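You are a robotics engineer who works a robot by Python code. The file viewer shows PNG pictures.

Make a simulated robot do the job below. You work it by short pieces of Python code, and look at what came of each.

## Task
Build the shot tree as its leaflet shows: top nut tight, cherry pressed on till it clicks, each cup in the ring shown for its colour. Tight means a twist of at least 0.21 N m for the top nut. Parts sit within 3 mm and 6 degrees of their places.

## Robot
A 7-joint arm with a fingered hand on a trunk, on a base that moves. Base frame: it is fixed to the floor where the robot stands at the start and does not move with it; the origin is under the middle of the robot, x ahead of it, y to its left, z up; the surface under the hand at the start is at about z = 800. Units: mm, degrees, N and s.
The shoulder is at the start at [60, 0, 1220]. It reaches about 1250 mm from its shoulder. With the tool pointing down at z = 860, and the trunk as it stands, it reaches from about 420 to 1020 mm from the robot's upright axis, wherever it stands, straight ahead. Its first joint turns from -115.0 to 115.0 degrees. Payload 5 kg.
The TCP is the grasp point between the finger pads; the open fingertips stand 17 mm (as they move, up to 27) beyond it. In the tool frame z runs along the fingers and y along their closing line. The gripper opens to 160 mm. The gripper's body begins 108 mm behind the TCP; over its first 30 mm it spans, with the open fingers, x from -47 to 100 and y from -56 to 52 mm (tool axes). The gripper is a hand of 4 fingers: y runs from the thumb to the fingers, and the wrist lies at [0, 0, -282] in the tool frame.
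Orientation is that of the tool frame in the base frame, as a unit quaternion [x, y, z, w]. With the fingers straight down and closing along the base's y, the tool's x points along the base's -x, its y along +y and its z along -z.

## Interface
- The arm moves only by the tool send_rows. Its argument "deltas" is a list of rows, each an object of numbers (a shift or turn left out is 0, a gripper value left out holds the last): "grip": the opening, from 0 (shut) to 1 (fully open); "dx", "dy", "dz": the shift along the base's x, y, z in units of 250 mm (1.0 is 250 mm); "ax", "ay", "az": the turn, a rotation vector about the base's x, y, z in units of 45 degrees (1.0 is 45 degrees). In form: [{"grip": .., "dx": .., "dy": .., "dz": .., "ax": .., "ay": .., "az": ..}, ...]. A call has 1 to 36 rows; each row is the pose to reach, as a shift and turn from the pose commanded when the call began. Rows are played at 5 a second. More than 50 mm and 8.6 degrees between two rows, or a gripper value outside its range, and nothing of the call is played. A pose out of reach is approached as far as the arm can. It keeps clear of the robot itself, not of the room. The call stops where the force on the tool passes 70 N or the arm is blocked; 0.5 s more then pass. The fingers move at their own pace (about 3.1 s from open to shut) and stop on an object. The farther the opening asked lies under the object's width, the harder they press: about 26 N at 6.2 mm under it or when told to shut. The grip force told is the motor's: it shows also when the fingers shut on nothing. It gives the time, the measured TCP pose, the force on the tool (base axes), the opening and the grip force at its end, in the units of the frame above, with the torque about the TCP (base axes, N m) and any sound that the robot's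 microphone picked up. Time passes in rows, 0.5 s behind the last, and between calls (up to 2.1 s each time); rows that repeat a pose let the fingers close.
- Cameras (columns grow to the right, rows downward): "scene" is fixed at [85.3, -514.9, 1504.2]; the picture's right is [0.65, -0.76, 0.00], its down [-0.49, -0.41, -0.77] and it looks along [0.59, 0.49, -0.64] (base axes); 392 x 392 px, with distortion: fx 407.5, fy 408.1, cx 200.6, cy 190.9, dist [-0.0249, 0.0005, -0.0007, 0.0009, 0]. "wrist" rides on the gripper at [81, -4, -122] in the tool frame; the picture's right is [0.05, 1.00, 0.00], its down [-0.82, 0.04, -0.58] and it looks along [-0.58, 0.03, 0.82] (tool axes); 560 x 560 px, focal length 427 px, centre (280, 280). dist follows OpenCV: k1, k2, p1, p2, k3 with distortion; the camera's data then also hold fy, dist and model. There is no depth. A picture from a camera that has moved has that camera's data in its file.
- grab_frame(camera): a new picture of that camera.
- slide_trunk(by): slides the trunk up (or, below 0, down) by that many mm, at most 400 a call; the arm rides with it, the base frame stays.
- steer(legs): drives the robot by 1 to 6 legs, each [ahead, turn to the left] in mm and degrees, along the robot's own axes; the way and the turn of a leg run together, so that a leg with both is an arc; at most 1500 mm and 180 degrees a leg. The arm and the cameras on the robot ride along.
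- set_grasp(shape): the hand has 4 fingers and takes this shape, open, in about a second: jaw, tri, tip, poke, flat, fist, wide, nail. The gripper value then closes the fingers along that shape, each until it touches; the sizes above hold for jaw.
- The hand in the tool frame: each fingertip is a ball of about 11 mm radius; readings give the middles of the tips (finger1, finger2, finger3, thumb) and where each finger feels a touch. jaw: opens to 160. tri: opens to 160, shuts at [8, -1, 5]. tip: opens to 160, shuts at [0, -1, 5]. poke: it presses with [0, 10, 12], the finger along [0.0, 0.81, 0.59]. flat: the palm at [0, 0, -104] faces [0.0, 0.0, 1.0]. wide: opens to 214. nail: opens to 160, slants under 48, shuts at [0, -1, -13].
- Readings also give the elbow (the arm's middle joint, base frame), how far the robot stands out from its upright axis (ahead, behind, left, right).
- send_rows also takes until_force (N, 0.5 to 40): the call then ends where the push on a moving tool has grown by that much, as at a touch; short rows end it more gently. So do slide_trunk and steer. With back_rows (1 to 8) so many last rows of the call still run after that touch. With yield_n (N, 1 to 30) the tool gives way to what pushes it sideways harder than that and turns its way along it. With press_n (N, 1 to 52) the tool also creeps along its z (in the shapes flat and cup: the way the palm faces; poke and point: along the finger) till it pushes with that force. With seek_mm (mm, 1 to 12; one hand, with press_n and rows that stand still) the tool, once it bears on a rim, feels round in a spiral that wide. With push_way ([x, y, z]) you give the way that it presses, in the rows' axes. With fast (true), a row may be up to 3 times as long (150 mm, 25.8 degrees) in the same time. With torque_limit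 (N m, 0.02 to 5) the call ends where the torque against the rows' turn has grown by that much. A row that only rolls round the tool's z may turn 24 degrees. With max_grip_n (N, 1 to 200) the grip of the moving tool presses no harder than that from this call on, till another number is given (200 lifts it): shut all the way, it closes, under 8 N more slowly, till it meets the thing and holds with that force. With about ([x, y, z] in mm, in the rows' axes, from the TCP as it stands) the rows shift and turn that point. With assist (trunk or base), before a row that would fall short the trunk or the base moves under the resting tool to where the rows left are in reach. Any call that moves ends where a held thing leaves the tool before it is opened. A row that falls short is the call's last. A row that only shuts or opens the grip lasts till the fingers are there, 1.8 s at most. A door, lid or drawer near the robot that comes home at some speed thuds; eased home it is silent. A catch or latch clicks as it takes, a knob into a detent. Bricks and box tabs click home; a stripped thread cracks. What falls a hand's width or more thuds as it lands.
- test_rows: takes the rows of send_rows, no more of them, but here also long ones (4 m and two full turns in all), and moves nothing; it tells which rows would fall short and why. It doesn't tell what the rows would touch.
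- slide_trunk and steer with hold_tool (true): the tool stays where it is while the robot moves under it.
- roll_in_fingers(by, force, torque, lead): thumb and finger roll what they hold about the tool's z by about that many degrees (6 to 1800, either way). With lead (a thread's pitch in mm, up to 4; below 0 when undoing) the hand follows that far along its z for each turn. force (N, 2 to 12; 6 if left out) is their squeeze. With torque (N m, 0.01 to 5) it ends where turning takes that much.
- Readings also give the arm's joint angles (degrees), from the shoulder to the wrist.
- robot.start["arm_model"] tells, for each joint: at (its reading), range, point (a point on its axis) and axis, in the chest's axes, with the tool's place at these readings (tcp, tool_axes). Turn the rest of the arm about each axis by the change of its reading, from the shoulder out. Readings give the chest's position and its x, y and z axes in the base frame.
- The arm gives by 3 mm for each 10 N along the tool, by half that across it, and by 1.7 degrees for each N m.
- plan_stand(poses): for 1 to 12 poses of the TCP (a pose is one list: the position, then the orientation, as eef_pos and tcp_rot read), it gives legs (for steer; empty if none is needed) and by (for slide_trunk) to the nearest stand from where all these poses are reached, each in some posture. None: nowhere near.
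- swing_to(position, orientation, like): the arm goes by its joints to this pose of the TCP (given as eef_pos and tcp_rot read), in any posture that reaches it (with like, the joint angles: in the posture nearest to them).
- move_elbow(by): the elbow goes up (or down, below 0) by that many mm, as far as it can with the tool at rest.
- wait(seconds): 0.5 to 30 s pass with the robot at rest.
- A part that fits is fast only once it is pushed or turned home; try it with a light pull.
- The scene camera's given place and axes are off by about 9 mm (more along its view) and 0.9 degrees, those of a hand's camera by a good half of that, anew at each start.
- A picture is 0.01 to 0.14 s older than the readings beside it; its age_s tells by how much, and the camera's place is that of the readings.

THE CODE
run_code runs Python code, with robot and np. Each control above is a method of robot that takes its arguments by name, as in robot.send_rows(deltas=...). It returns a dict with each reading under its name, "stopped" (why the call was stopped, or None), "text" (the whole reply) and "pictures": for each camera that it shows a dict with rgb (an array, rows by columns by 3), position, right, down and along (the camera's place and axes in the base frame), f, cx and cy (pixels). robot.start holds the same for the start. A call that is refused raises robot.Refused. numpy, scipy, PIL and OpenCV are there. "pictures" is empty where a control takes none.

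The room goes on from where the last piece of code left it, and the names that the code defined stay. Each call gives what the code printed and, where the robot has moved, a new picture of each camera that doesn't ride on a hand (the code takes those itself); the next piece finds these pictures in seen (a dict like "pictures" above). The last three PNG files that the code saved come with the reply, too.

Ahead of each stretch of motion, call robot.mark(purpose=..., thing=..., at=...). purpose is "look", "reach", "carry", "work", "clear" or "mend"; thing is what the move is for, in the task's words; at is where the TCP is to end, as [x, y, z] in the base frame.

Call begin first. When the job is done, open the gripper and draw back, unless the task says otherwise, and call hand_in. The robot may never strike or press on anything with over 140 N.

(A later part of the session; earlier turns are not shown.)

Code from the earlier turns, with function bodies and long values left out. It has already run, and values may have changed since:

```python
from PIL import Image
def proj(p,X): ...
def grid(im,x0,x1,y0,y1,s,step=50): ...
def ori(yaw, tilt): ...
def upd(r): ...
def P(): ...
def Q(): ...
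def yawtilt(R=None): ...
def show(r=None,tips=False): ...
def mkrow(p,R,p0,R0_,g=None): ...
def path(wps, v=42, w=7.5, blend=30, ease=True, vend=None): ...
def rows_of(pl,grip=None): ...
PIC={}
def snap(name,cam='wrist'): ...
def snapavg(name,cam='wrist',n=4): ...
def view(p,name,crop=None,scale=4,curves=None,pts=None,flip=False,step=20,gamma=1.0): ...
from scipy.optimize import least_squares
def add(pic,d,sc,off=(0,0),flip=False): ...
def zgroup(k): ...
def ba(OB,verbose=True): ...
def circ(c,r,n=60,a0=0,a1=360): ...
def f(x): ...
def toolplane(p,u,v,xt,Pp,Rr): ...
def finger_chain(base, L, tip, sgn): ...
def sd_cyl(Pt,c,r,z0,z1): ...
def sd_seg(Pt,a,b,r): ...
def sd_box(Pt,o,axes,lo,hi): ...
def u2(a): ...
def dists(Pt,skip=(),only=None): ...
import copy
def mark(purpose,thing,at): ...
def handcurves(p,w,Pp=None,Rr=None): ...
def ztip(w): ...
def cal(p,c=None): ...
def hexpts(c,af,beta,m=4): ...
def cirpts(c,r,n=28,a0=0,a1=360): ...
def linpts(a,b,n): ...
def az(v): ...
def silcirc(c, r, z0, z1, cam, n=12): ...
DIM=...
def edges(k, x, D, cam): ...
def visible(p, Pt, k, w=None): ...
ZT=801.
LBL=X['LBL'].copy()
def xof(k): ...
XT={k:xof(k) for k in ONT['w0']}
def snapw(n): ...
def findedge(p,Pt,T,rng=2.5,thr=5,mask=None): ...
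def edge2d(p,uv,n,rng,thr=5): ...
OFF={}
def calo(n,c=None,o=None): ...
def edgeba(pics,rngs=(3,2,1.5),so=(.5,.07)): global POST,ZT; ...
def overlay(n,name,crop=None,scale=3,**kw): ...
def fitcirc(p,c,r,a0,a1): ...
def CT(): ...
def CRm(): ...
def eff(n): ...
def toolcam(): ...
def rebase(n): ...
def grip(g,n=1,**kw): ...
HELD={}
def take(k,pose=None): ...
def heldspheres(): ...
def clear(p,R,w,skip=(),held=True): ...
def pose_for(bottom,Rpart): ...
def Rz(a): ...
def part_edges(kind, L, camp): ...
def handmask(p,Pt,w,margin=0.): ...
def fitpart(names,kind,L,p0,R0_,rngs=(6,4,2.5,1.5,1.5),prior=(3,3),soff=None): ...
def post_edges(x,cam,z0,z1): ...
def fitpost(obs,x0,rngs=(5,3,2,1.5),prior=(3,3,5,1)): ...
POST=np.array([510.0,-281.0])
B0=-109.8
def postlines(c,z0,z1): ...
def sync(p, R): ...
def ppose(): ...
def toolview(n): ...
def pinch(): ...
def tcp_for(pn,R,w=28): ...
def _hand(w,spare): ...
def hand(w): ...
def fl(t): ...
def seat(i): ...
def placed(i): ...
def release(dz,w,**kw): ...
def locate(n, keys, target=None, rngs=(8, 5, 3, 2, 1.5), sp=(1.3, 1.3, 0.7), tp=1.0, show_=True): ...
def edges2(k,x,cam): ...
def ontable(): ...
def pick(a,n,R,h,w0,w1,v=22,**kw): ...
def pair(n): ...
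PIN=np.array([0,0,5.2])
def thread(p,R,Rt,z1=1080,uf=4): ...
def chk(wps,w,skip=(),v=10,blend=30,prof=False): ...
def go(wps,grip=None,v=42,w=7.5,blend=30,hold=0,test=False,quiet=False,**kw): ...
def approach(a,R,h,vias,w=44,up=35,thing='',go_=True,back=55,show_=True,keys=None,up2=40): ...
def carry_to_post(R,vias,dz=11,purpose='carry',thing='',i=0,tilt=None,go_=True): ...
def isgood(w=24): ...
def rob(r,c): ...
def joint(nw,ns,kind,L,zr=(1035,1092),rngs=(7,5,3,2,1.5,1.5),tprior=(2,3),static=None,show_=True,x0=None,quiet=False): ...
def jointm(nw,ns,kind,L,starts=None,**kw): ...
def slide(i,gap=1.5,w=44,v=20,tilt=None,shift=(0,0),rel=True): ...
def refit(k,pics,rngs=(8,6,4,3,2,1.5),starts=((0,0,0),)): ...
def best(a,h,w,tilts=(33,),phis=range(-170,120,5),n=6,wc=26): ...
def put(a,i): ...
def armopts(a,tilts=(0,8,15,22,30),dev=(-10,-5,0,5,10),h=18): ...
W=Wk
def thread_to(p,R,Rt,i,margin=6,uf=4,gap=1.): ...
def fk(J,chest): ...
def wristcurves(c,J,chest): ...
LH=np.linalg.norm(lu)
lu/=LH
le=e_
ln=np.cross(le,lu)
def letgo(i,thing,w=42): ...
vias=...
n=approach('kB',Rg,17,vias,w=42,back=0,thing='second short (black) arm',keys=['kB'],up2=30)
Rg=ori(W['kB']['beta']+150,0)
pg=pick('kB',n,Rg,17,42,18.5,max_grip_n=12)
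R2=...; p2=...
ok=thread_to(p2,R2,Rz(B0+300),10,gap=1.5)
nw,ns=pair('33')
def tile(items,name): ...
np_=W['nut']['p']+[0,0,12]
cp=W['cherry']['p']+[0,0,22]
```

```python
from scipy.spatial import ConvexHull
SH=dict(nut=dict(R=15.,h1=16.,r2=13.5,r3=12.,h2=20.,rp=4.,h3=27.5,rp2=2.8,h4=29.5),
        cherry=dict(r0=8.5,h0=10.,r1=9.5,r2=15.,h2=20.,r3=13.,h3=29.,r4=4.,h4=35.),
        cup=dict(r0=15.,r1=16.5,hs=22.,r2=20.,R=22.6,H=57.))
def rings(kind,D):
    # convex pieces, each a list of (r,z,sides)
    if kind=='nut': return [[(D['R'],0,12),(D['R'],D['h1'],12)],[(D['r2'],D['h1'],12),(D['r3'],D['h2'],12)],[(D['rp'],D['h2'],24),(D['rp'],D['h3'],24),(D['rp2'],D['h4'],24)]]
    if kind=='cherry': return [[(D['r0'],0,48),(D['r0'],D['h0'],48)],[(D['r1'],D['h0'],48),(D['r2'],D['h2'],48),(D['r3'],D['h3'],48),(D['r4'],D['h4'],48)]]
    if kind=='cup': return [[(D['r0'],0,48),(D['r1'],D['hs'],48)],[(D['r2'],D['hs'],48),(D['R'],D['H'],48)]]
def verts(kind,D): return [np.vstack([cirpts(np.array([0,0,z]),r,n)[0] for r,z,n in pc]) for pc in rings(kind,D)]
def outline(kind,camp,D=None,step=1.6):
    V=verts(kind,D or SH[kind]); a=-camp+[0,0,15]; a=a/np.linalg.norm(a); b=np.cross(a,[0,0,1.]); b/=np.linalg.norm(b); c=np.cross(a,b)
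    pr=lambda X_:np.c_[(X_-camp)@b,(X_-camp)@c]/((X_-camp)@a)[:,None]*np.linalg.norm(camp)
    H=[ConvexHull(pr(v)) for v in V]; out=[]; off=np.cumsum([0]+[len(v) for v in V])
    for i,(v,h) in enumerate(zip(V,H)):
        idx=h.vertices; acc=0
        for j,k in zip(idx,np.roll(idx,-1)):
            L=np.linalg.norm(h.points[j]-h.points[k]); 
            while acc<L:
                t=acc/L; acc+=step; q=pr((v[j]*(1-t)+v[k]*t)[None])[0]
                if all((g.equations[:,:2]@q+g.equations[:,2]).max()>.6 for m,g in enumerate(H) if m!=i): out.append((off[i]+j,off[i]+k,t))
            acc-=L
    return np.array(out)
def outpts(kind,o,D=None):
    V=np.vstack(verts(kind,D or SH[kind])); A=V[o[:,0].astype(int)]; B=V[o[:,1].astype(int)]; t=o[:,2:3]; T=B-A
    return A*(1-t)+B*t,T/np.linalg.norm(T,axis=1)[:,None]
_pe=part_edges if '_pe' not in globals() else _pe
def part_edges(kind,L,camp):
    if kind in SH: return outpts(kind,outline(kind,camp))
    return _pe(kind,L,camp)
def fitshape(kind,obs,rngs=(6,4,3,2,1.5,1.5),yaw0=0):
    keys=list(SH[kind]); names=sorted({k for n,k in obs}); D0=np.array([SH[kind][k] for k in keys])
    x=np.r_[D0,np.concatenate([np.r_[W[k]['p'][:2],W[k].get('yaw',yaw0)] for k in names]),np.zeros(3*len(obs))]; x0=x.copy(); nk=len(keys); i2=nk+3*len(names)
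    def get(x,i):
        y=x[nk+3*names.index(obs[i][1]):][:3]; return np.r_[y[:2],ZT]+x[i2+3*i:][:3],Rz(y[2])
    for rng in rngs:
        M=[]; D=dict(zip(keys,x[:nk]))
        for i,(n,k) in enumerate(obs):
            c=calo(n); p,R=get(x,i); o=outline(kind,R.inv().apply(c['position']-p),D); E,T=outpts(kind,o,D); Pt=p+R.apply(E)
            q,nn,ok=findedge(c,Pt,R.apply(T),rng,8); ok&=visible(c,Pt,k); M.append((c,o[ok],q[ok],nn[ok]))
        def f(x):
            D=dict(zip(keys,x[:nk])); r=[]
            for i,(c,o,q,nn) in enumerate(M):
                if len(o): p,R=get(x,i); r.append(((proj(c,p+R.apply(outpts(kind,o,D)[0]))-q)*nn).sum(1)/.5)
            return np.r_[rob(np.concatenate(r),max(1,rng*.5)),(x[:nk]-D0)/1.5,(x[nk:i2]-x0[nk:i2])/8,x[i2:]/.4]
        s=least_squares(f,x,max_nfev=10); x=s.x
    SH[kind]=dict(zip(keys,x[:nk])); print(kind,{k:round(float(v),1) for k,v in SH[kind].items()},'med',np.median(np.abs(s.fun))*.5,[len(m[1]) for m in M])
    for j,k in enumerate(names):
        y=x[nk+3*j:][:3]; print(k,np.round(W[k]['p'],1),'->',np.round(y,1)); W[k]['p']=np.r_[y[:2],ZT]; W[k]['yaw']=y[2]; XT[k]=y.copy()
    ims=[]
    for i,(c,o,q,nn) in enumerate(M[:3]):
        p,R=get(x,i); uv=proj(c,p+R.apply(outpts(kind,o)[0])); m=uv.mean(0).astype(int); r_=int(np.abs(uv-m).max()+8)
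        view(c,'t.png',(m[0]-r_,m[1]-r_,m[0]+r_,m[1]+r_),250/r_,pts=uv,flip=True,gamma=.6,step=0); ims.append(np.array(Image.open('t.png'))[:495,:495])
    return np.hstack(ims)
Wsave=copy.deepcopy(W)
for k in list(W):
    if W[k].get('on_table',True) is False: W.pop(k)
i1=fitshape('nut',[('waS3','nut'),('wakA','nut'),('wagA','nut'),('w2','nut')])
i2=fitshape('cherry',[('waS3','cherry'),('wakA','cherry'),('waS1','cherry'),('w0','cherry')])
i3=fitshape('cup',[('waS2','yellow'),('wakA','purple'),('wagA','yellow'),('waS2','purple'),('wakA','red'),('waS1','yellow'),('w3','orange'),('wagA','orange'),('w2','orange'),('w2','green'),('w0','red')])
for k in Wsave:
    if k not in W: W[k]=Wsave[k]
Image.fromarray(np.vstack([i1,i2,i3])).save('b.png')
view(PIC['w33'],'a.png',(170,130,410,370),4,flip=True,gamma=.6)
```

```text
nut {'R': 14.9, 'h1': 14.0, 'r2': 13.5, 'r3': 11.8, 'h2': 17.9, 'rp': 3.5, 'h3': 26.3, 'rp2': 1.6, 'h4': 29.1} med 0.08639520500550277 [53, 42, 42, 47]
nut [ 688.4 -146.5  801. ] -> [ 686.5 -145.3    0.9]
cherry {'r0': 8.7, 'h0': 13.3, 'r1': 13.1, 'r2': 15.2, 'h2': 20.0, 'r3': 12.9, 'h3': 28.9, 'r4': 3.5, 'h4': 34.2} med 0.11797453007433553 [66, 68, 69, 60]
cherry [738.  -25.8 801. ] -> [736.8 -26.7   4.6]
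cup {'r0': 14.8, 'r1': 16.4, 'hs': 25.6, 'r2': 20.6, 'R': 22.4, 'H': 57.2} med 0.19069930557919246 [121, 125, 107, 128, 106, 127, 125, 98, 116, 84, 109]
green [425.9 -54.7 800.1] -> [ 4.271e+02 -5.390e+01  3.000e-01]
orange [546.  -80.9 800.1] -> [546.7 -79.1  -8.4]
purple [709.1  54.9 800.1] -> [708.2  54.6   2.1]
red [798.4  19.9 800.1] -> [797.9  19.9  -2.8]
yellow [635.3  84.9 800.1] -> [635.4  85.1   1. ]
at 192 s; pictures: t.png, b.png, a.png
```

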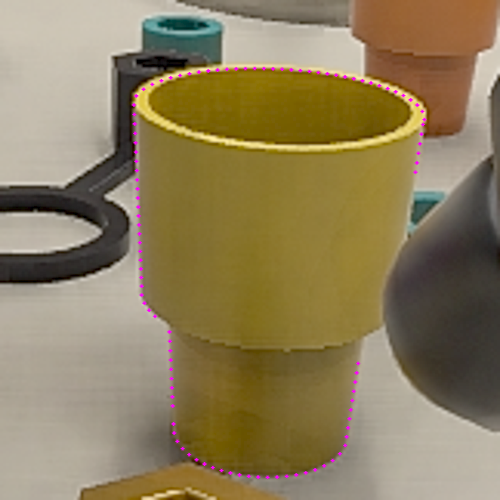

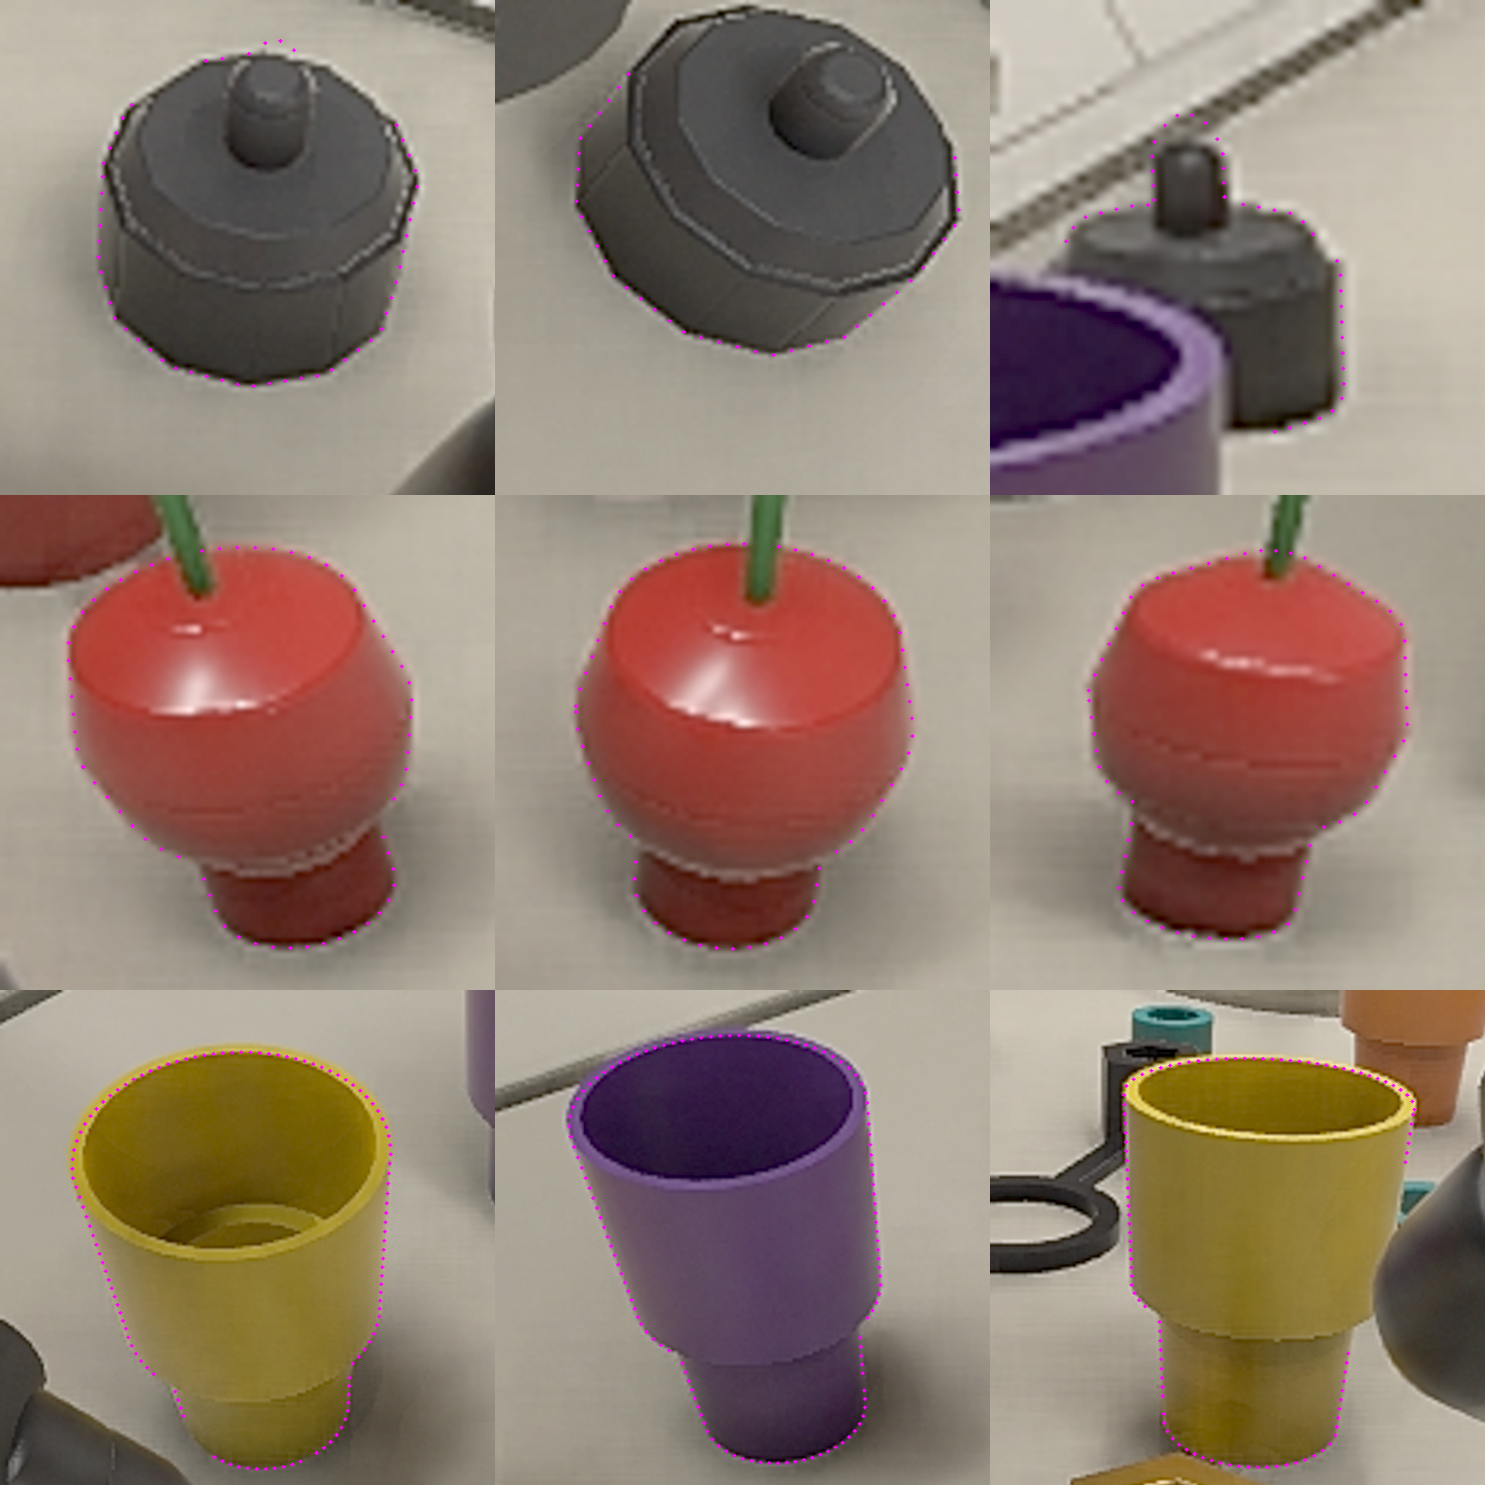

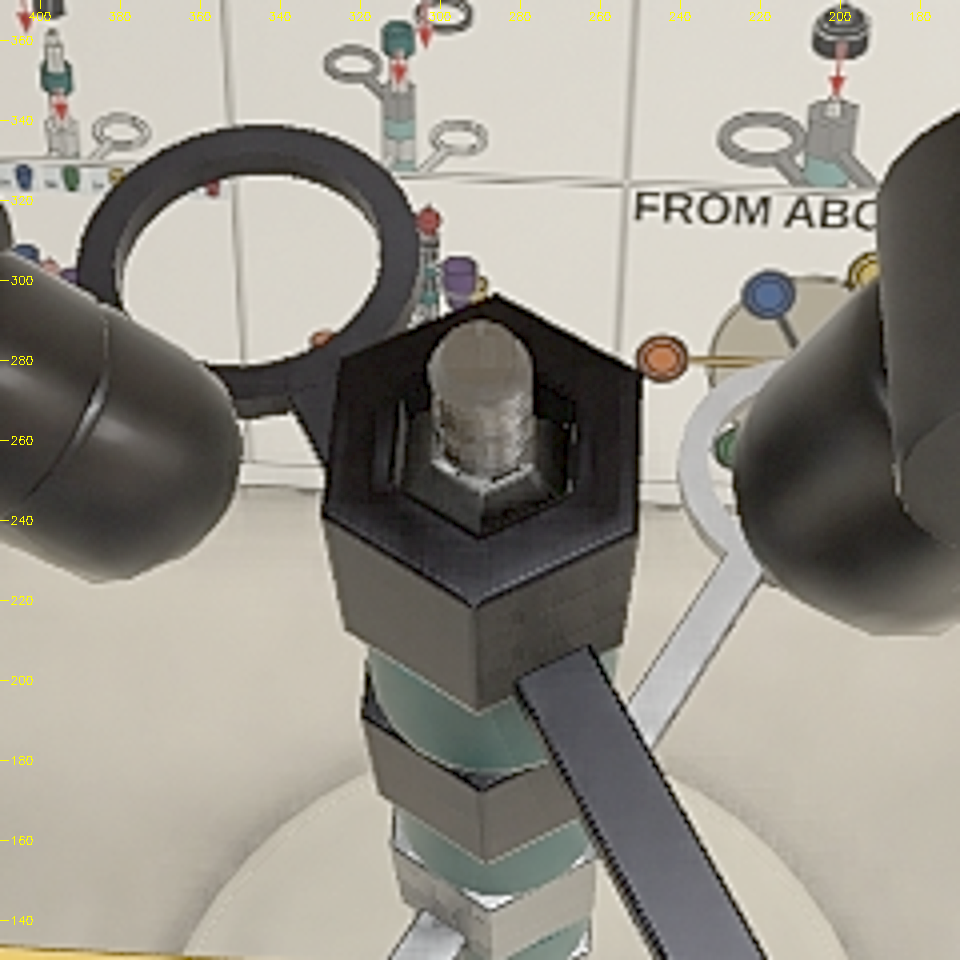

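```python
SH['nut'].update(h3=24.8,h4=26.3,rp2=2.2); SH['cup'].update(R=23.,H=58.)
def dists(Pt,skip=(),only=None):
    D={}
    for k,o in W.items():
        if k in skip or (only is not None and k not in only): continue
        p=o['p']
        if o['kind']=='cup': D[k]=np.minimum(sd_cyl(Pt,p,23,p[2]+25,p[2]+58),sd_cyl(Pt,p,16.5,p[2],p[2]+25))
        elif o['kind']=='sp': D[k]=sd_cyl(Pt,p,13,p[2],p[2]+20)
        elif o['kind']=='nut': D[k]=np.minimum(sd_cyl(Pt,p,15,p[2],p[2]+18),sd_cyl(Pt,p,3.5,p[2],p[2]+27))
        elif o['kind']=='cherry': D[k]=np.minimum.reduce([sd_cyl(Pt,p,15.2,p[2]+12,p[2]+33),sd_cyl(Pt,p,9,p[2],p[2]+12),sd_cyl(Pt,p,2,p[2],p[2]+49)])
        else:
            u=u2(o['beta']); q=Pt-(p+u*o['L']+[0,0,2]); ring=np.hypot(np.hypot(q[:,0],q[:,1])-20.7,q[:,2])-3.3
            D[k]=np.minimum.reduce([sd_cyl(Pt,p,15,p[2],p[2]+24),sd_seg(Pt,p+[0,0,1],p+u*(o['L']-21)+[0,0,1],3.7),ring])
    D['base']=np.minimum(sd_cyl(Pt,POST,86,ZT,ZT+13),sd_cyl(Pt,POST,18,ZT,ZT+58)); D['post']=np.minimum(sd_cyl(Pt,POST,8.2,ZT,1102),sd_cyl(Pt,POST,4.2,ZT,1117))
    D['leaf']=np.minimum(sd_box(Pt,LBL,[le,lu,ln],[0,0,-5],[430,LH,0]),sd_box(Pt,LBL,[le,u2(-20.6),[0,0,1]],[60,150,0],[430,200,130]))
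    D['shirt']=sd_box(Pt,np.array([726,221,ZT]),[u2(-17),u2(73),[0,0,1]],[-270,0,0],[5,240,26])
    D['tray']=sd_box(Pt,np.array([850,190,ZT]),[u2(-19.5),u2(70.5),[0,0,1]],[0,0,0],[225,300,30])
    D['wall']=-(Pt-np.array([1084,65,0]))@u2(-20)
    return D
print(best('nut',14.5,44,(0,),phis=range(-170,120,3),n=10,wc=28))
o=W.pop('nut'); print(best('cherry',21,46,(0,),phis=range(-180,120,4),n=16,wc=28)); print(best('cherry',21,46,(10,20),phis=range(-180,120,4),n=10,wc=28)); W['nut']=o
Rg=ori(14,0)
vias=[(P()+[0,0,62],Q()),([620,-190,1140],ori(-3,0)),([676,-140,1000],Rg)]
n=approach('nut',Rg,14.5,vias,w=44,back=0,thing='top nut',keys=['nut','cherry'],go_=False,up2=50)
```

```text
[(10, 0, 13.5, 'cherry'), (13, 0, 13.4, 'leaf'), (16, 0, 11.5, 'leaf'), (19, 0, 9.7, 'leaf'), (118, 0, 8.6, 'leaf'), (7, 0, 8.1, 'cherry'), (22, 0, 7.9, 'leaf'), (115, 0, 6.9, 'leaf'), (25, 0, 6.2, 'leaf'), (112, 0, 5.3, 'leaf')]
[(80, 0, 18.2, 'red'), (76, 0, 15.2, 'leaf'), (84, 0, 14.5, 'red'), (72, 0, 11.6, 'leaf'), (88, 0, 10.5, 'red'), (92, 0, 6.5, 'red'), (-92, 0, 5.3, 'red'), (68, 0, 5.0, 'yellow'), (96, 0, 2.5, 'red'), (-88, 0, 1.3, 'red'), (-96, 0, 0.5, 'leaf'), (-20, 0, -0.9, 'red'), (64, 0, -1.4, 'yellow'), (100, 0, -1.4, 'red'), (-16, 0, -2.0, 'purple'), (-84, 0, -2.3, 'red')]
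[(88, 10, 15.7, 'red'), (84, 10, 14.6, 'leaf'), (92, 20, 12.2, 'leaf'), (92, 10, 12.1, 'red'), (96, 20, 11.8, 'red'), (80, 10, 10.4, 'leaf'), (96, 10, 8.5, 'red'), (88, 20, 8.4, 'leaf'), (100, 20, 7.0, 'leaf'), (76, 10, 6.4, 'leaf')]
grasp [ 686.5 -145.3  819.8] (12.8, 'leaf') (16.1, 'leaf')
clearances [('kB', (5.8, [511.0, -280.0, 1107.0])), ('post', (20.5, [511.0, -280.0, 1137.0])), ('nut', (25.2, [686.0, -145.0, 855.0])), ('leaf', (38.2, [686.0, -145.0, 875.0]))] wrist dist 541 684
14 every row is in reach
at 192 s; pictures: scene
```

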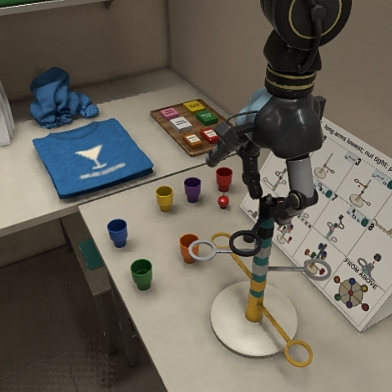

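```python
_OUT={}
def edges2(k,x,cam):
    if k=='base': return edges(k,x,DIM,cam)
    kind=W[k]['kind']; p=np.r_[x[:2],ZT]; R=Rz(x[2])
    if kind in SH:
        key=(k,tuple(np.round(cam,3)))
        if key not in _OUT: _OUT[key]=outline(kind,R.inv().apply(cam-p))
        E,T=outpts(kind,_OUT[key])
    else: E,T=part_edges(kind,DIM.get('L'+k[0]),R.inv().apply(cam-p))
    return p+R.apply(E),R.apply(T)
Rg=ori(13,0)
n=approach('nut',Rg,14.5,vias,w=44,back=0,thing='top nut',keys=['nut'],up2=50,up=30)
```

```text
grasp [ 686.5 -145.3  819.8] (13.4, 'leaf') (16.6, 'leaf')
clearances [('kB', (5.8, [511.0, -280.0, 1107.0])), ('post', (20.3, [511.0, -280.0, 1136.0])), ('nut', (20.9, [686.0, -145.0, 850.0])), ('leaf', (36.1, [686.0, -145.0, 870.0]))] wrist dist 541 685
14 every row is in reach
t 195.1 stop None p [684.9, -143.3, 849.9] yt [12.86  0.1  -0.13] F [0.3, 0.5, 0.2] T [-0.01, -0.03, -0.02] w 44.2 gf 0.0
[11.8, 62.8, -1.4, 99.9, 4.2, 17.3, -119.3] [514.2, -97.7, 1560.7]
cam [ 0.95 -1.22 -1.16 -0.02 -0.01 -0.01] target [-0.19  0.2   0.02] {'nut': (61, 0.1)}
at 195 s; pictures: scene, a.png
```

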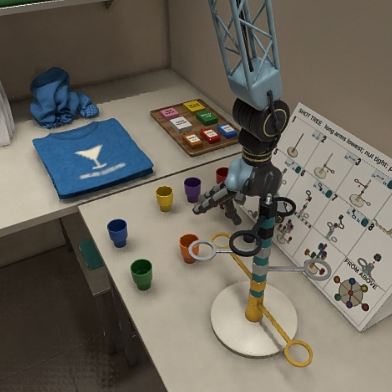

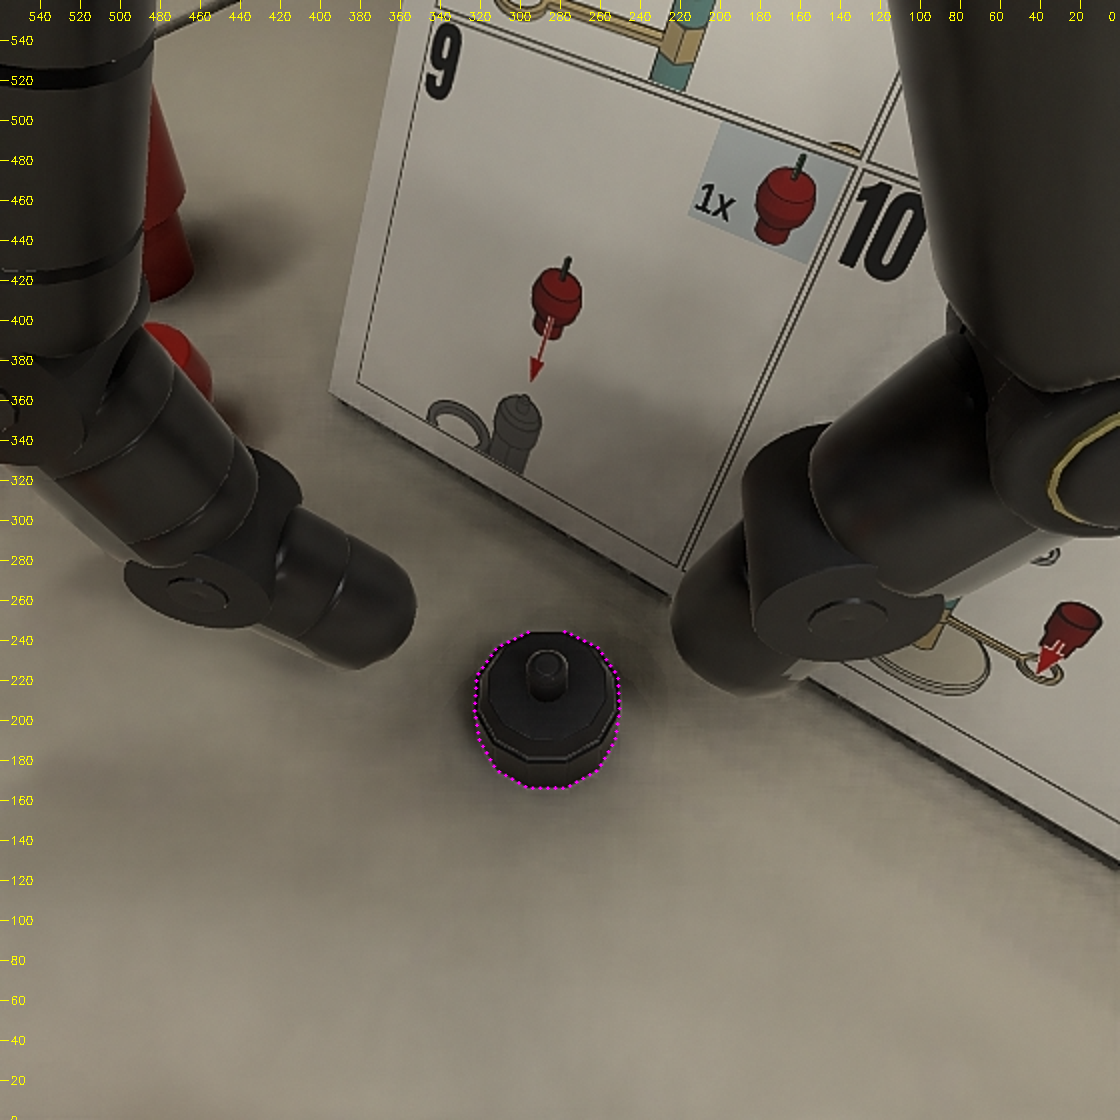

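```python
rebase(n); pg=tcp_for(W['nut']['p']+[0,0,11.5],Rg); print(pg-P())
r=go([(pg+[0,0,10],Rg),(pg,Rg)],v=9,blend=2,until_force=3); show(r,True)
snapw('w34'); locate('w34',['nut'],'nut',rngs=(8,5,3,2,1.5),tp=.2); pe,Re=eff('w34'); print('pinch',pe+Re.apply(PIN)-W['nut']['p'])
```

```text
rebase by [ 1.18 -1.37 -0.41]
[  0.18539202  -0.40035886 -32.64491946]
t 197.4 stop stopped in row 6: the force on the tool changed by as much as was asked; the commanded pose now lies on the row's line, as far along as the tool got p [686.3, -144.1, 818.7] yt [13.33  0.13  0.1 ] F [0.5, 0.3, 1.1] T [0.01, -0.04, -0.01] w 44.4 gf 0.0
    touch: [-, [2.0, 31.4, 16.9], -, [2.9, -39.7, 19.5]]
    stopped in row 6: the force on the tool changed by as much as was asked; the commanded pose now lies on the row's line, as far along as the tool got
t 197.4 stop stopped in row 6: the force on the tool changed by as much as was asked; the commanded pose now lies on the row's line, as far along as the tool got p [686.3, -144.1, 818.7] yt [13.33  0.13  0.1 ] F [0.5, 0.3, 1.1] T [0.01, -0.04, -0.01] w 44.4 gf 0.0
    touch: [-, [2.0, 31.4, 16.9], -, [2.9, -39.7, 19.5]]
    stopped in row 6: the force on the tool changed by as much as was asked; the commanded pose now lies on the row's line, as far along as the tool got
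   tips [[29.7, 122.9, -13.8], [-0.9, 32.6, 7.0], [-30.2, 123.4, -14.0], [0.3, -35.0, 4.6]] J [12.2, 66.2, -1.0, 97.7, 3.4, 15.9, -119.3]
cam [ 0.81 -0.23 -0.44 -0.01 -0.   -0.01] target [-0.01  0.01  0.07] {'nut': (53, 0.11)}
pinch [ 0.56871337 -0.5220978  12.45780182]
at 197 s; pictures: scene, a.png
```

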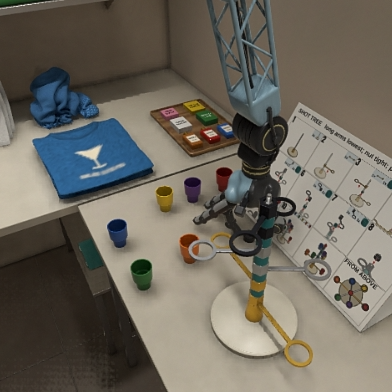

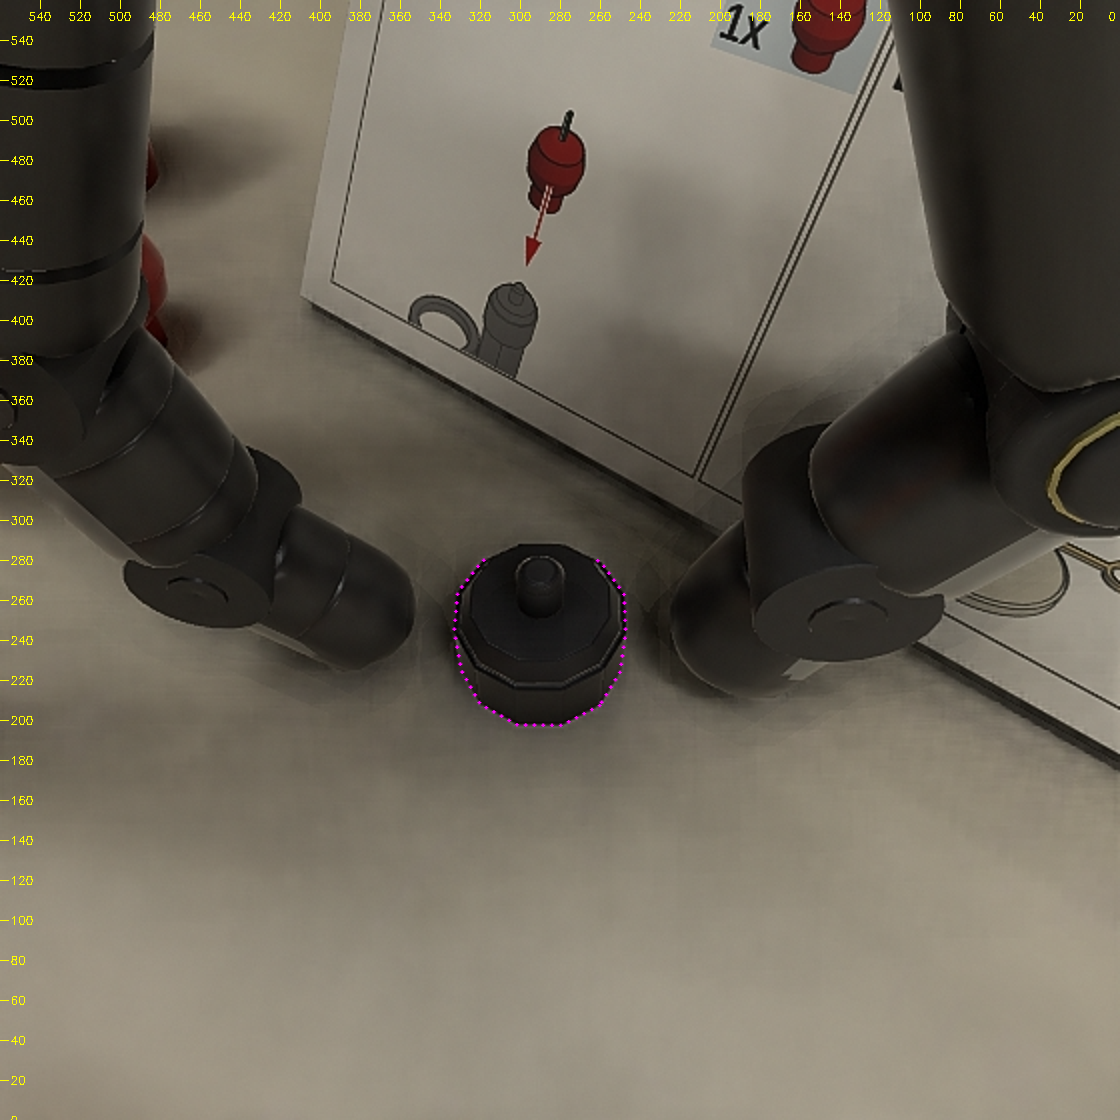

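```python
r=grip(20/160,max_grip_n=9)
if isgood(27):
    W['nut']['beta']=W['nut']['yaw']=XT['nut'][2]; take('nut',eff('w34')); HELD['t']=HELD['t']+[0,0,-1.]
    seat0=seat
    if carry_to_post(Rz(HELD['o']['beta']+17),[(P()+[-3,0,150],Q()),([610,-190,1135],ori(22,0))],dz=12,thing='top nut',i=11):
        nw,ns=pair('35'); view(PIC[nw],'a.png',(170,100,410,340),4,flip=True,gamma=.6); view(PIC[ns],'b.png',(230,140,320,240),9,gamma=.6)
```

```text
t 198.1 stop None p [686.2, -144.1, 818.7] yt [ 1.333e+01  1.100e-01 -1.000e-02] F [0.0, -1.2, 0.3] T [-0.05, -0.03, -0.02] w 32.0 gf 9.3
    mean force: [-0.37, 0.11, 1.45]
    touch: [-, -, -, [2.0, -32.3, 18.2]]
   tips [[29.6, 121.8, -12.6], [0.3, 24.4, 5.8], [-30.2, 123.4, -14.0], [0.1, -27.4, 3.8]] J [12.1, 66.2, -1.0, 97.8, 3.4, 15.9, -119.2]
at 198 s; pictures: scene
```

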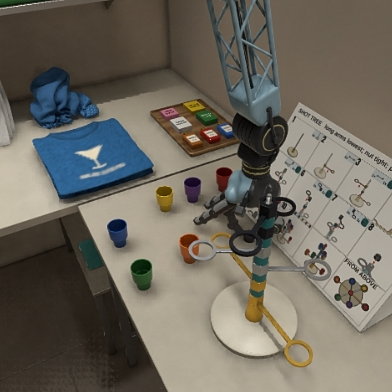

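```python
snapw('w35'); view(PIC['w35'],'a.png',(170,150,410,340),4.5,flip=True,gamma=.55)
```

```text
at 198 s; pictures: a.png
```

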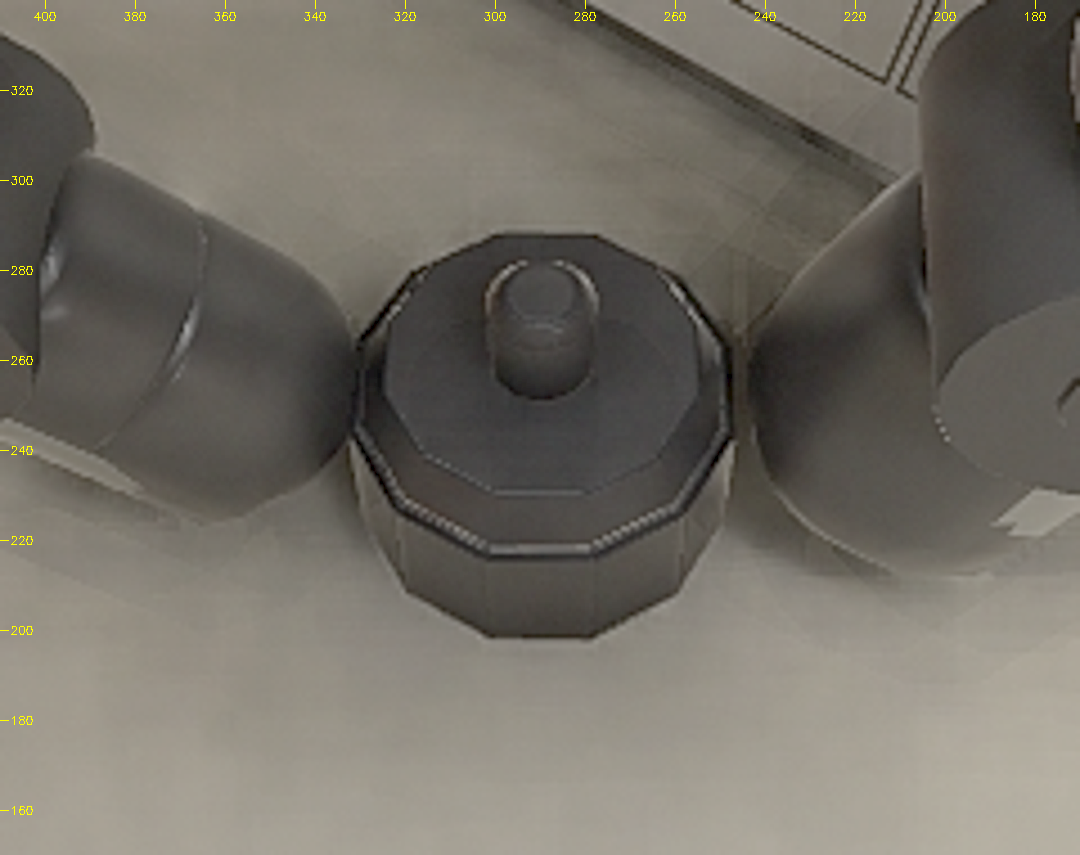

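```python
r=grip(20/160,n=3,max_grip_n=9)
if isgood(27):
    W['nut']['beta']=W['nut']['yaw']=XT['nut'][2]; take('nut',eff('w34')); HELD['t']=HELD['t']+[0,0,-1.]
    if carry_to_post(Rz(HELD['o']['beta']+17),[(P()+[-3,0,150],Q()),([610,-190,1135],ori(22,0))],dz=12,thing='top nut',i=11):
        nw,ns=pair('36'); view(PIC[nw],'a.png',(170,100,410,340),4,flip=True,gamma=.6); view(PIC[ns],'b.png',(230,140,320,240),9,gamma=.6)
```

```text
t 199.3 stop None p [686.2, -144.1, 818.4] yt [ 1.333e+01  1.100e-01 -1.000e-02] F [-0.3, -0.8, -0.1] T [0.0, 0.01, 0.01] w 28.3 gf 9.5
    mean force: [-0.02, -0.38, 0.44]
    touch: [-, [0.7, 12.8, 3.1], -, [0.1, -15.7, 4.9]]
   tips [[29.8, 99.7, 2.2], [0.3, 21.5, 5.5], [-29.6, 98.3, 2.7], [0.3, -24.8, 3.1]] J [12.1, 66.3, -1.1, 97.7, 3.4, 15.9, -119.2]
to [ 510.7 -281.3 1145.7] [30.33  0.07  0.05]
clearances [('post', (9.0, [511.0, -281.0, 1146.0])), ('leaf', (18.8, [686.0, -144.0, 823.0])), ('cherry', (22.0, [686.0, -144.0, 833.0])), ('kB', (48.1, [554.0, -242.0, 1154.0]))] wrist dist 535 694
13 every row is in reach
t 202.4 stop None p [511.7, -284.2, 1145.8] yt [ 3.002e+01  1.100e-01 -3.000e-02] F [-0.8, 0.2, 0.1] T [0.01, -0.05, 0.0] w 28.2 gf 8.7
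    touch: [-, [0.0, 13.0, 4.7], -, [-0.3, -14.8, 4.7]]
[34.5, 26.0, 2.9, 122.9, -2.4, 31.2, -149.8] [273.4, -141.6, 1798.3]
at 202 s; pictures: scene, a.png, b.png
```

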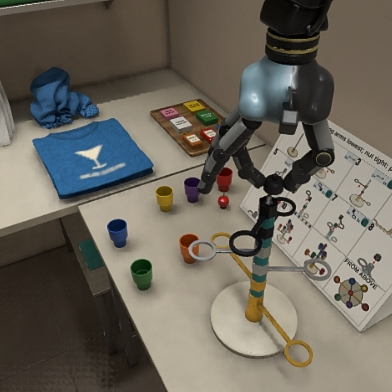

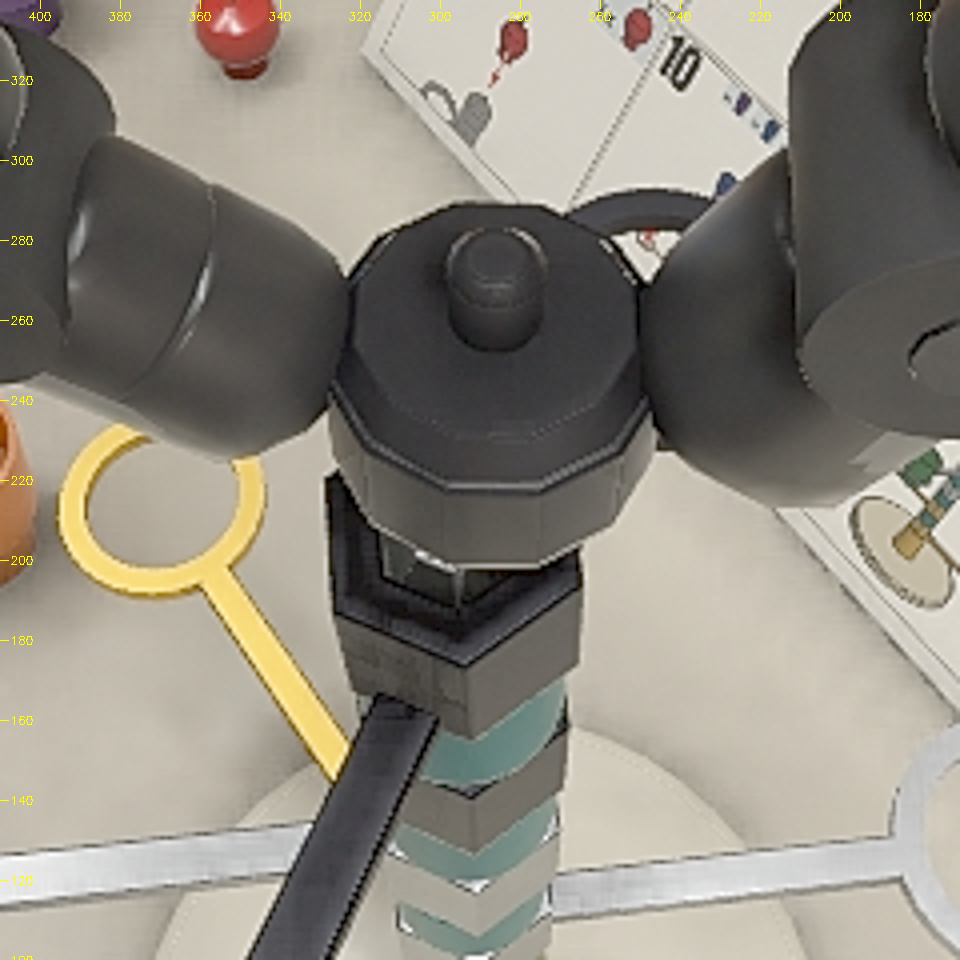

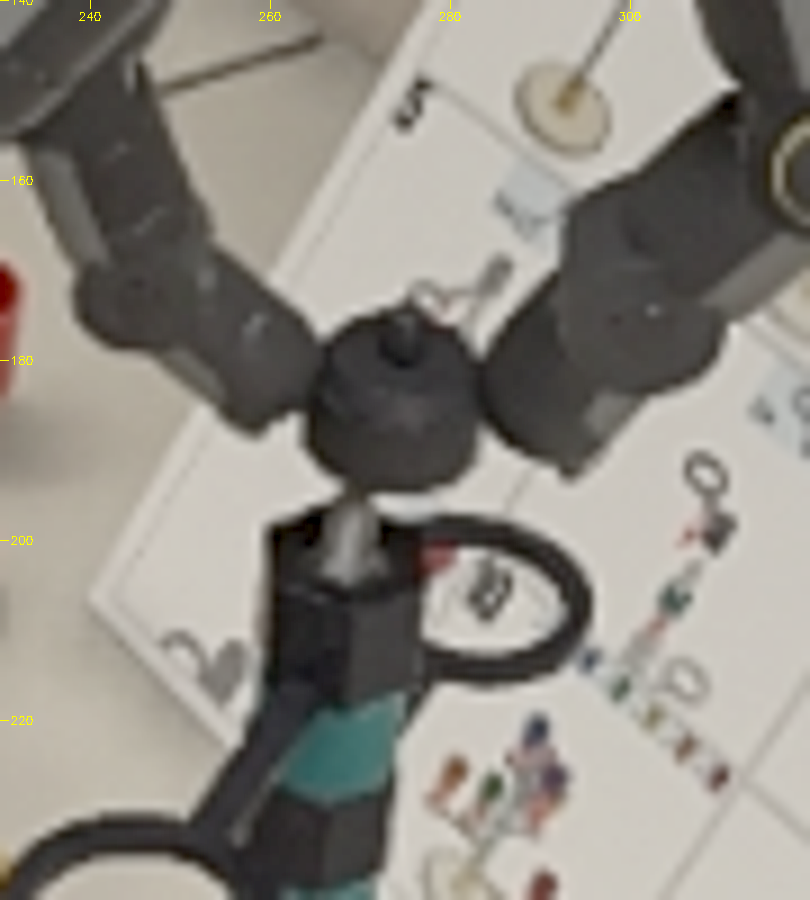

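```python
def basefit(n):
    c=calo(n); x=POST.copy()
    for rng in(2,1.5):
        Pt,T=cirpts(np.r_[x,ZT+1],85.,40,az(c['position']-np.r_[x,0])-80,az(c['position']-np.r_[x,0])+80); E=Pt-np.r_[x,0]
        P2,T2=cirpts(np.r_[x,ZT+11],84.,40,az(c['position']-np.r_[x,0])+85,az(c['position']-np.r_[x,0])+275); E=np.vstack([E,P2-np.r_[x,0]]); T=np.vstack([T,T2])
        q,nn,ok=findedge(c,E+np.r_[x,0],T,rng,5)
        x=least_squares(lambda y:rob(((proj(c,E[ok]+np.r_[y,0])-q[ok])*nn[ok]).sum(1)/.3,1),x).x
    return np.round(x,2)
print([(n_,basefit(n_)) for n_ in['s1','s13','s19','s26','s30','s36']])
def nut_inner(camp):
    D=SH['nut']; E=[]
    for r,z,allr in[(D['R']-.2,D['h1'],False),(D['r3'],D['h2'],False)]:
        V=cirpts(np.array([0,0,z]),r,12)[0]
        for i in range(12):
            a,b=V[i],V[(i+1)%12]; m=(a+b)/2
            if (camp-m)[:2]@m[:2]/np.linalg.norm(m[:2])/np.linalg.norm((camp-m)[:2])>.3: E.append(linpts(a*.8+b*.2,a*.2+b*.8,3))
    a=az(camp); E.append(cirpts(np.array([0,0,D['h2']]),D['rp'],7,a-70,a+70))
    for s in(-90,90): E.append(linpts(u2(a+s)*D['rp']+[0,0,D['h2']+1],u2(a+s)*D['rp']+[0,0,D['h3']-1],4))
    return np.vstack([e_[0] for e_ in E]),np.vstack([e_[1] for e_ in E])
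def part_edges(kind,L,camp):
    if kind in SH:
        E,T=outpts(kind,outline(kind,camp))
        if kind=='nut' and np.linalg.norm(camp)<300: A,B=nut_inner(camp); E=np.vstack([E,A]); T=np.vstack([T,B])
        return E,T
    return _pe(kind,L,camp)
def hubstatic(c,ks=('kB',)):
    Ps=[];Ts=[]
    for k in ks:
        p=W[k]['p']; R=Rz(W[k]['beta']); camp=R.inv().apply(c['position']-p); Rr=DIM['hubAF']/np.sqrt(3); Z=np.array([0,0,1.])
        vis=[(camp-u2(60*i)*DIM['hubAF']/2)@u2(60*i)>0 for i in range(6)]
        for i in range(6):
            v0,v1=Rr*u2(60*i-30),Rr*u2(60*i+30); E=[]
            if vis[i]:
                E.append(linpts(v0*.85+v1*.15+Z*DIM['hubH'],v0*.15+v1*.85+Z*DIM['hubH'],7))
                if i>0: E.append(linpts(v0*.85+v1*.15,v0*.15+v1*.85,7))
            if vis[i] or vis[(i+1)%6]: E.append(linpts(v1+Z*5,v1+Z*(DIM['hubH']-3),9))
            for a,b in E: Ps.append(p+R.apply(a)); Ts.append(R.apply(b))
    return np.vstack(Ps),np.vstack(Ts)
PIC['w36']['w']=PIC['s36']['w']=29
W['kB']['p'][2]=1080.
p2,R2,x=jointm('w36','s36','nut',0,starts=[(0,0,0),(0,2,0),(0,-2,0)],static=hubstatic,rngs=(9,7,5,3,2,1.5))
# the same fit on the table picture, where the nut stood upright
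PIC['w35']['w']=33; OFF['w35']=OFF['w34']; pe,Re=eff('w35'); p_,R_,uv=fitpart(['w35'],'nut',0,np.r_[XT['nut'][:2],ZT],Rz(XT['nut'][2])); print(R_.as_euler('ZYX',degrees=True))
```

```text
[('s1', array([ 509.9 , -281.11])), ('s13', array([ 509.84, -281.29])), ('s19', array([ 509.89, -281.15])), ('s26', array([ 509.82, -281.29])), ('s30', array([ 509.77, -281.14])), ('s36', array([ 509.87, -281.24]))]
[128, 128, 129]
in hand [ 0.07 -0.97  0.28 -0.47  0.09  0.  ] cam [ 0.3  -2.11  0.34 -0.12  0.02 -0.  ] [(86, 0.33), (35, 0.11)] 48 score 131
part [ 510.91 -285.49 1129.64] off post [ 0.91 -4.49] ypr [17.64  0.31  0.34] tcp-reading [-0.49 -0.72  0.78]
part fit: moved [ 0.05 -0.07 -0.47 -0.25  0.1   0.3 ] n [95] med 0.18
[ 1.32596916  0.10104374 -0.24323171]
at 202 s; pictures: a.png, b.png
```

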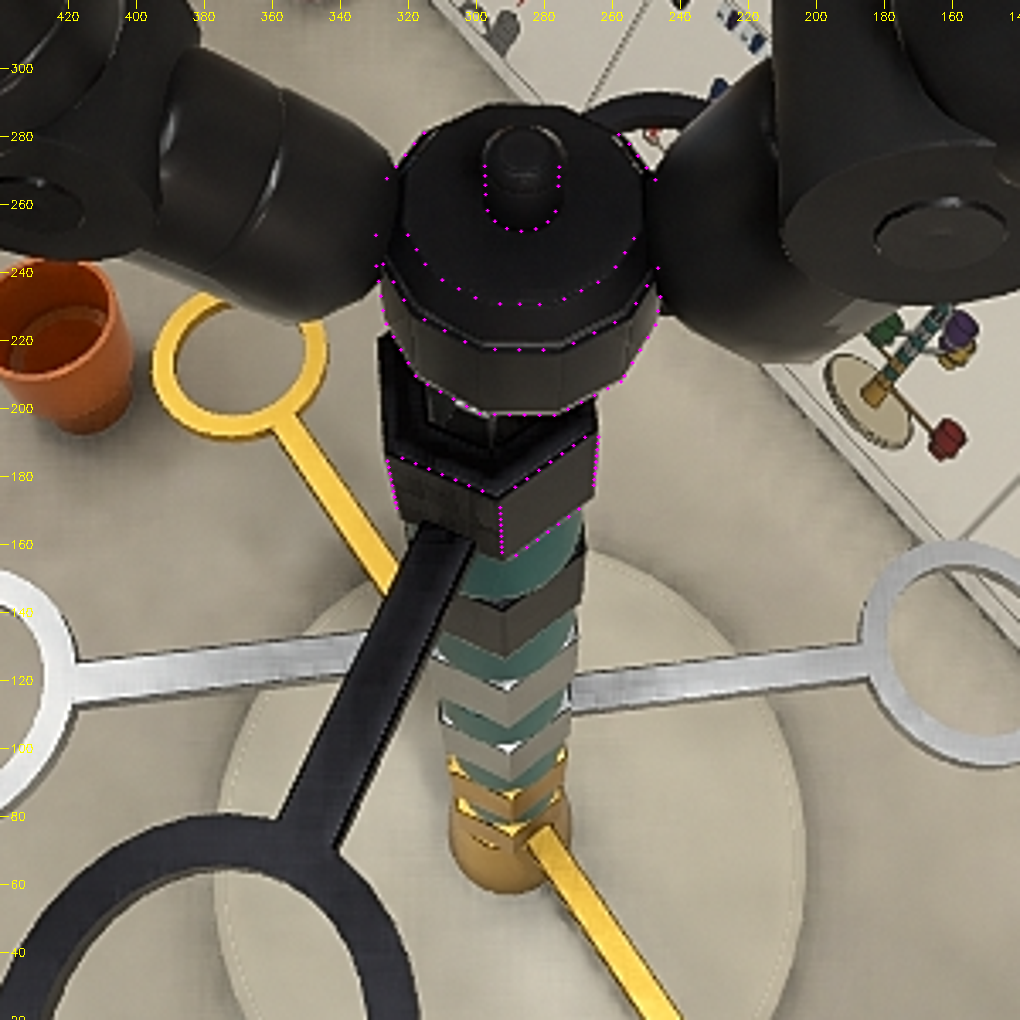

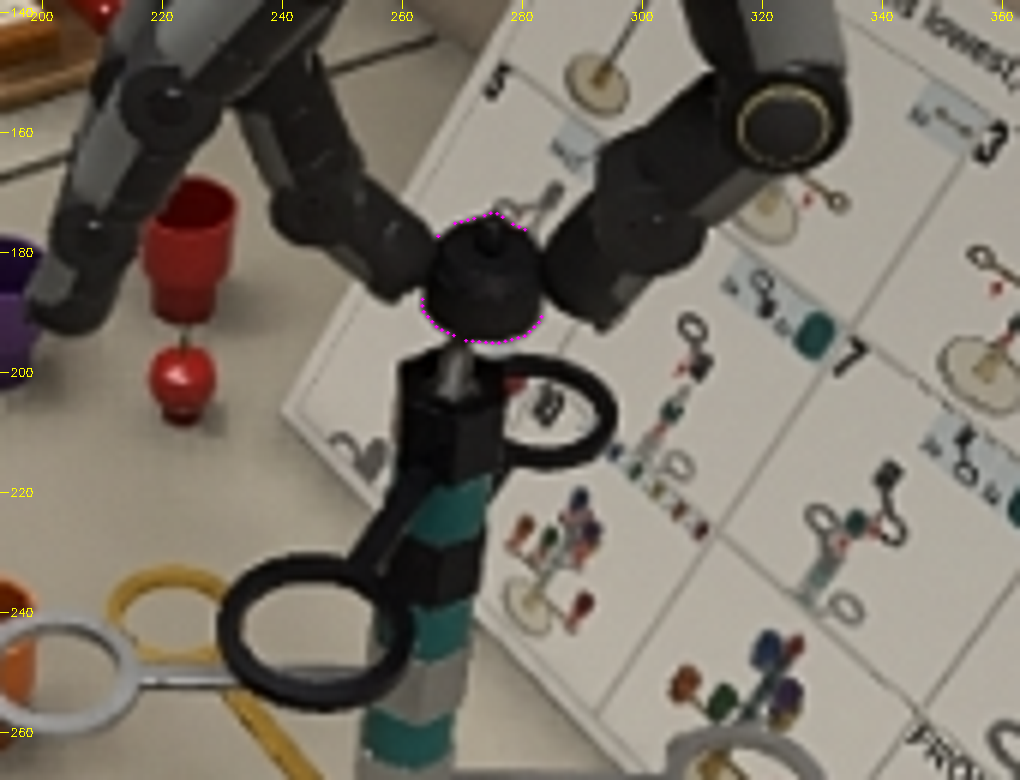

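```python
sync(p2,R2); Rt=Rz(R2.as_euler('ZYX',degrees=True)[0])
A=pose_for(np.r_[POST,1122],Rt); B_=pose_for(np.r_[POST,1109],Rt)
r=go([A,B_],v=3.5,blend=2,until_force=2.5); print(ppose()[0])
nw,ns=pair('37'); PIC[nw]['w']=PIC[ns]['w']=29
p2,R2,x=jointm(nw,ns,'nut',0,starts=[(0,0,0)],static=hubstatic,rngs=(9,7,5,3,2,1.5),tprior=(3,3))
```

```text
t 204.9 stop stopped in row 8: the force on the tool changed by as much as was asked; the commanded pose now lies on the row's line, as far along as the tool got p [510.8, -277.8, 1125.2] yt [30.38 -0.04 -0.58] F [0.5, -1.0, 1.1] T [-0.03, -0.01, 0.0] w 27.9 gf 8.7
    touch: [-, [0.2, 12.5, 4.2], -, [0.1, -15.8, 4.5]]
    stopped in row 8: the force on the tool changed by as much as was asked; the commanded pose now lies on the row's line, as far along as the tool got
[ 510.05875869 -279.25213467 1109.05223491]
[132]
in hand [-0.72  0.05  0.61 -0.11  0.42 -0.55] cam [-0.35 -0.9  -0.57 -0.05  0.04  0.01] [(85, 0.21), (36, 0.19)] 48 score 132
part [ 509.67 -281.23 1109.05] off post [-0.33 -0.23] ypr [18.42  0.78 -0.15] tcp-reading [-0.97 -2.4   0.61]
at 205 s; pictures: scene, a.png, b.png
```

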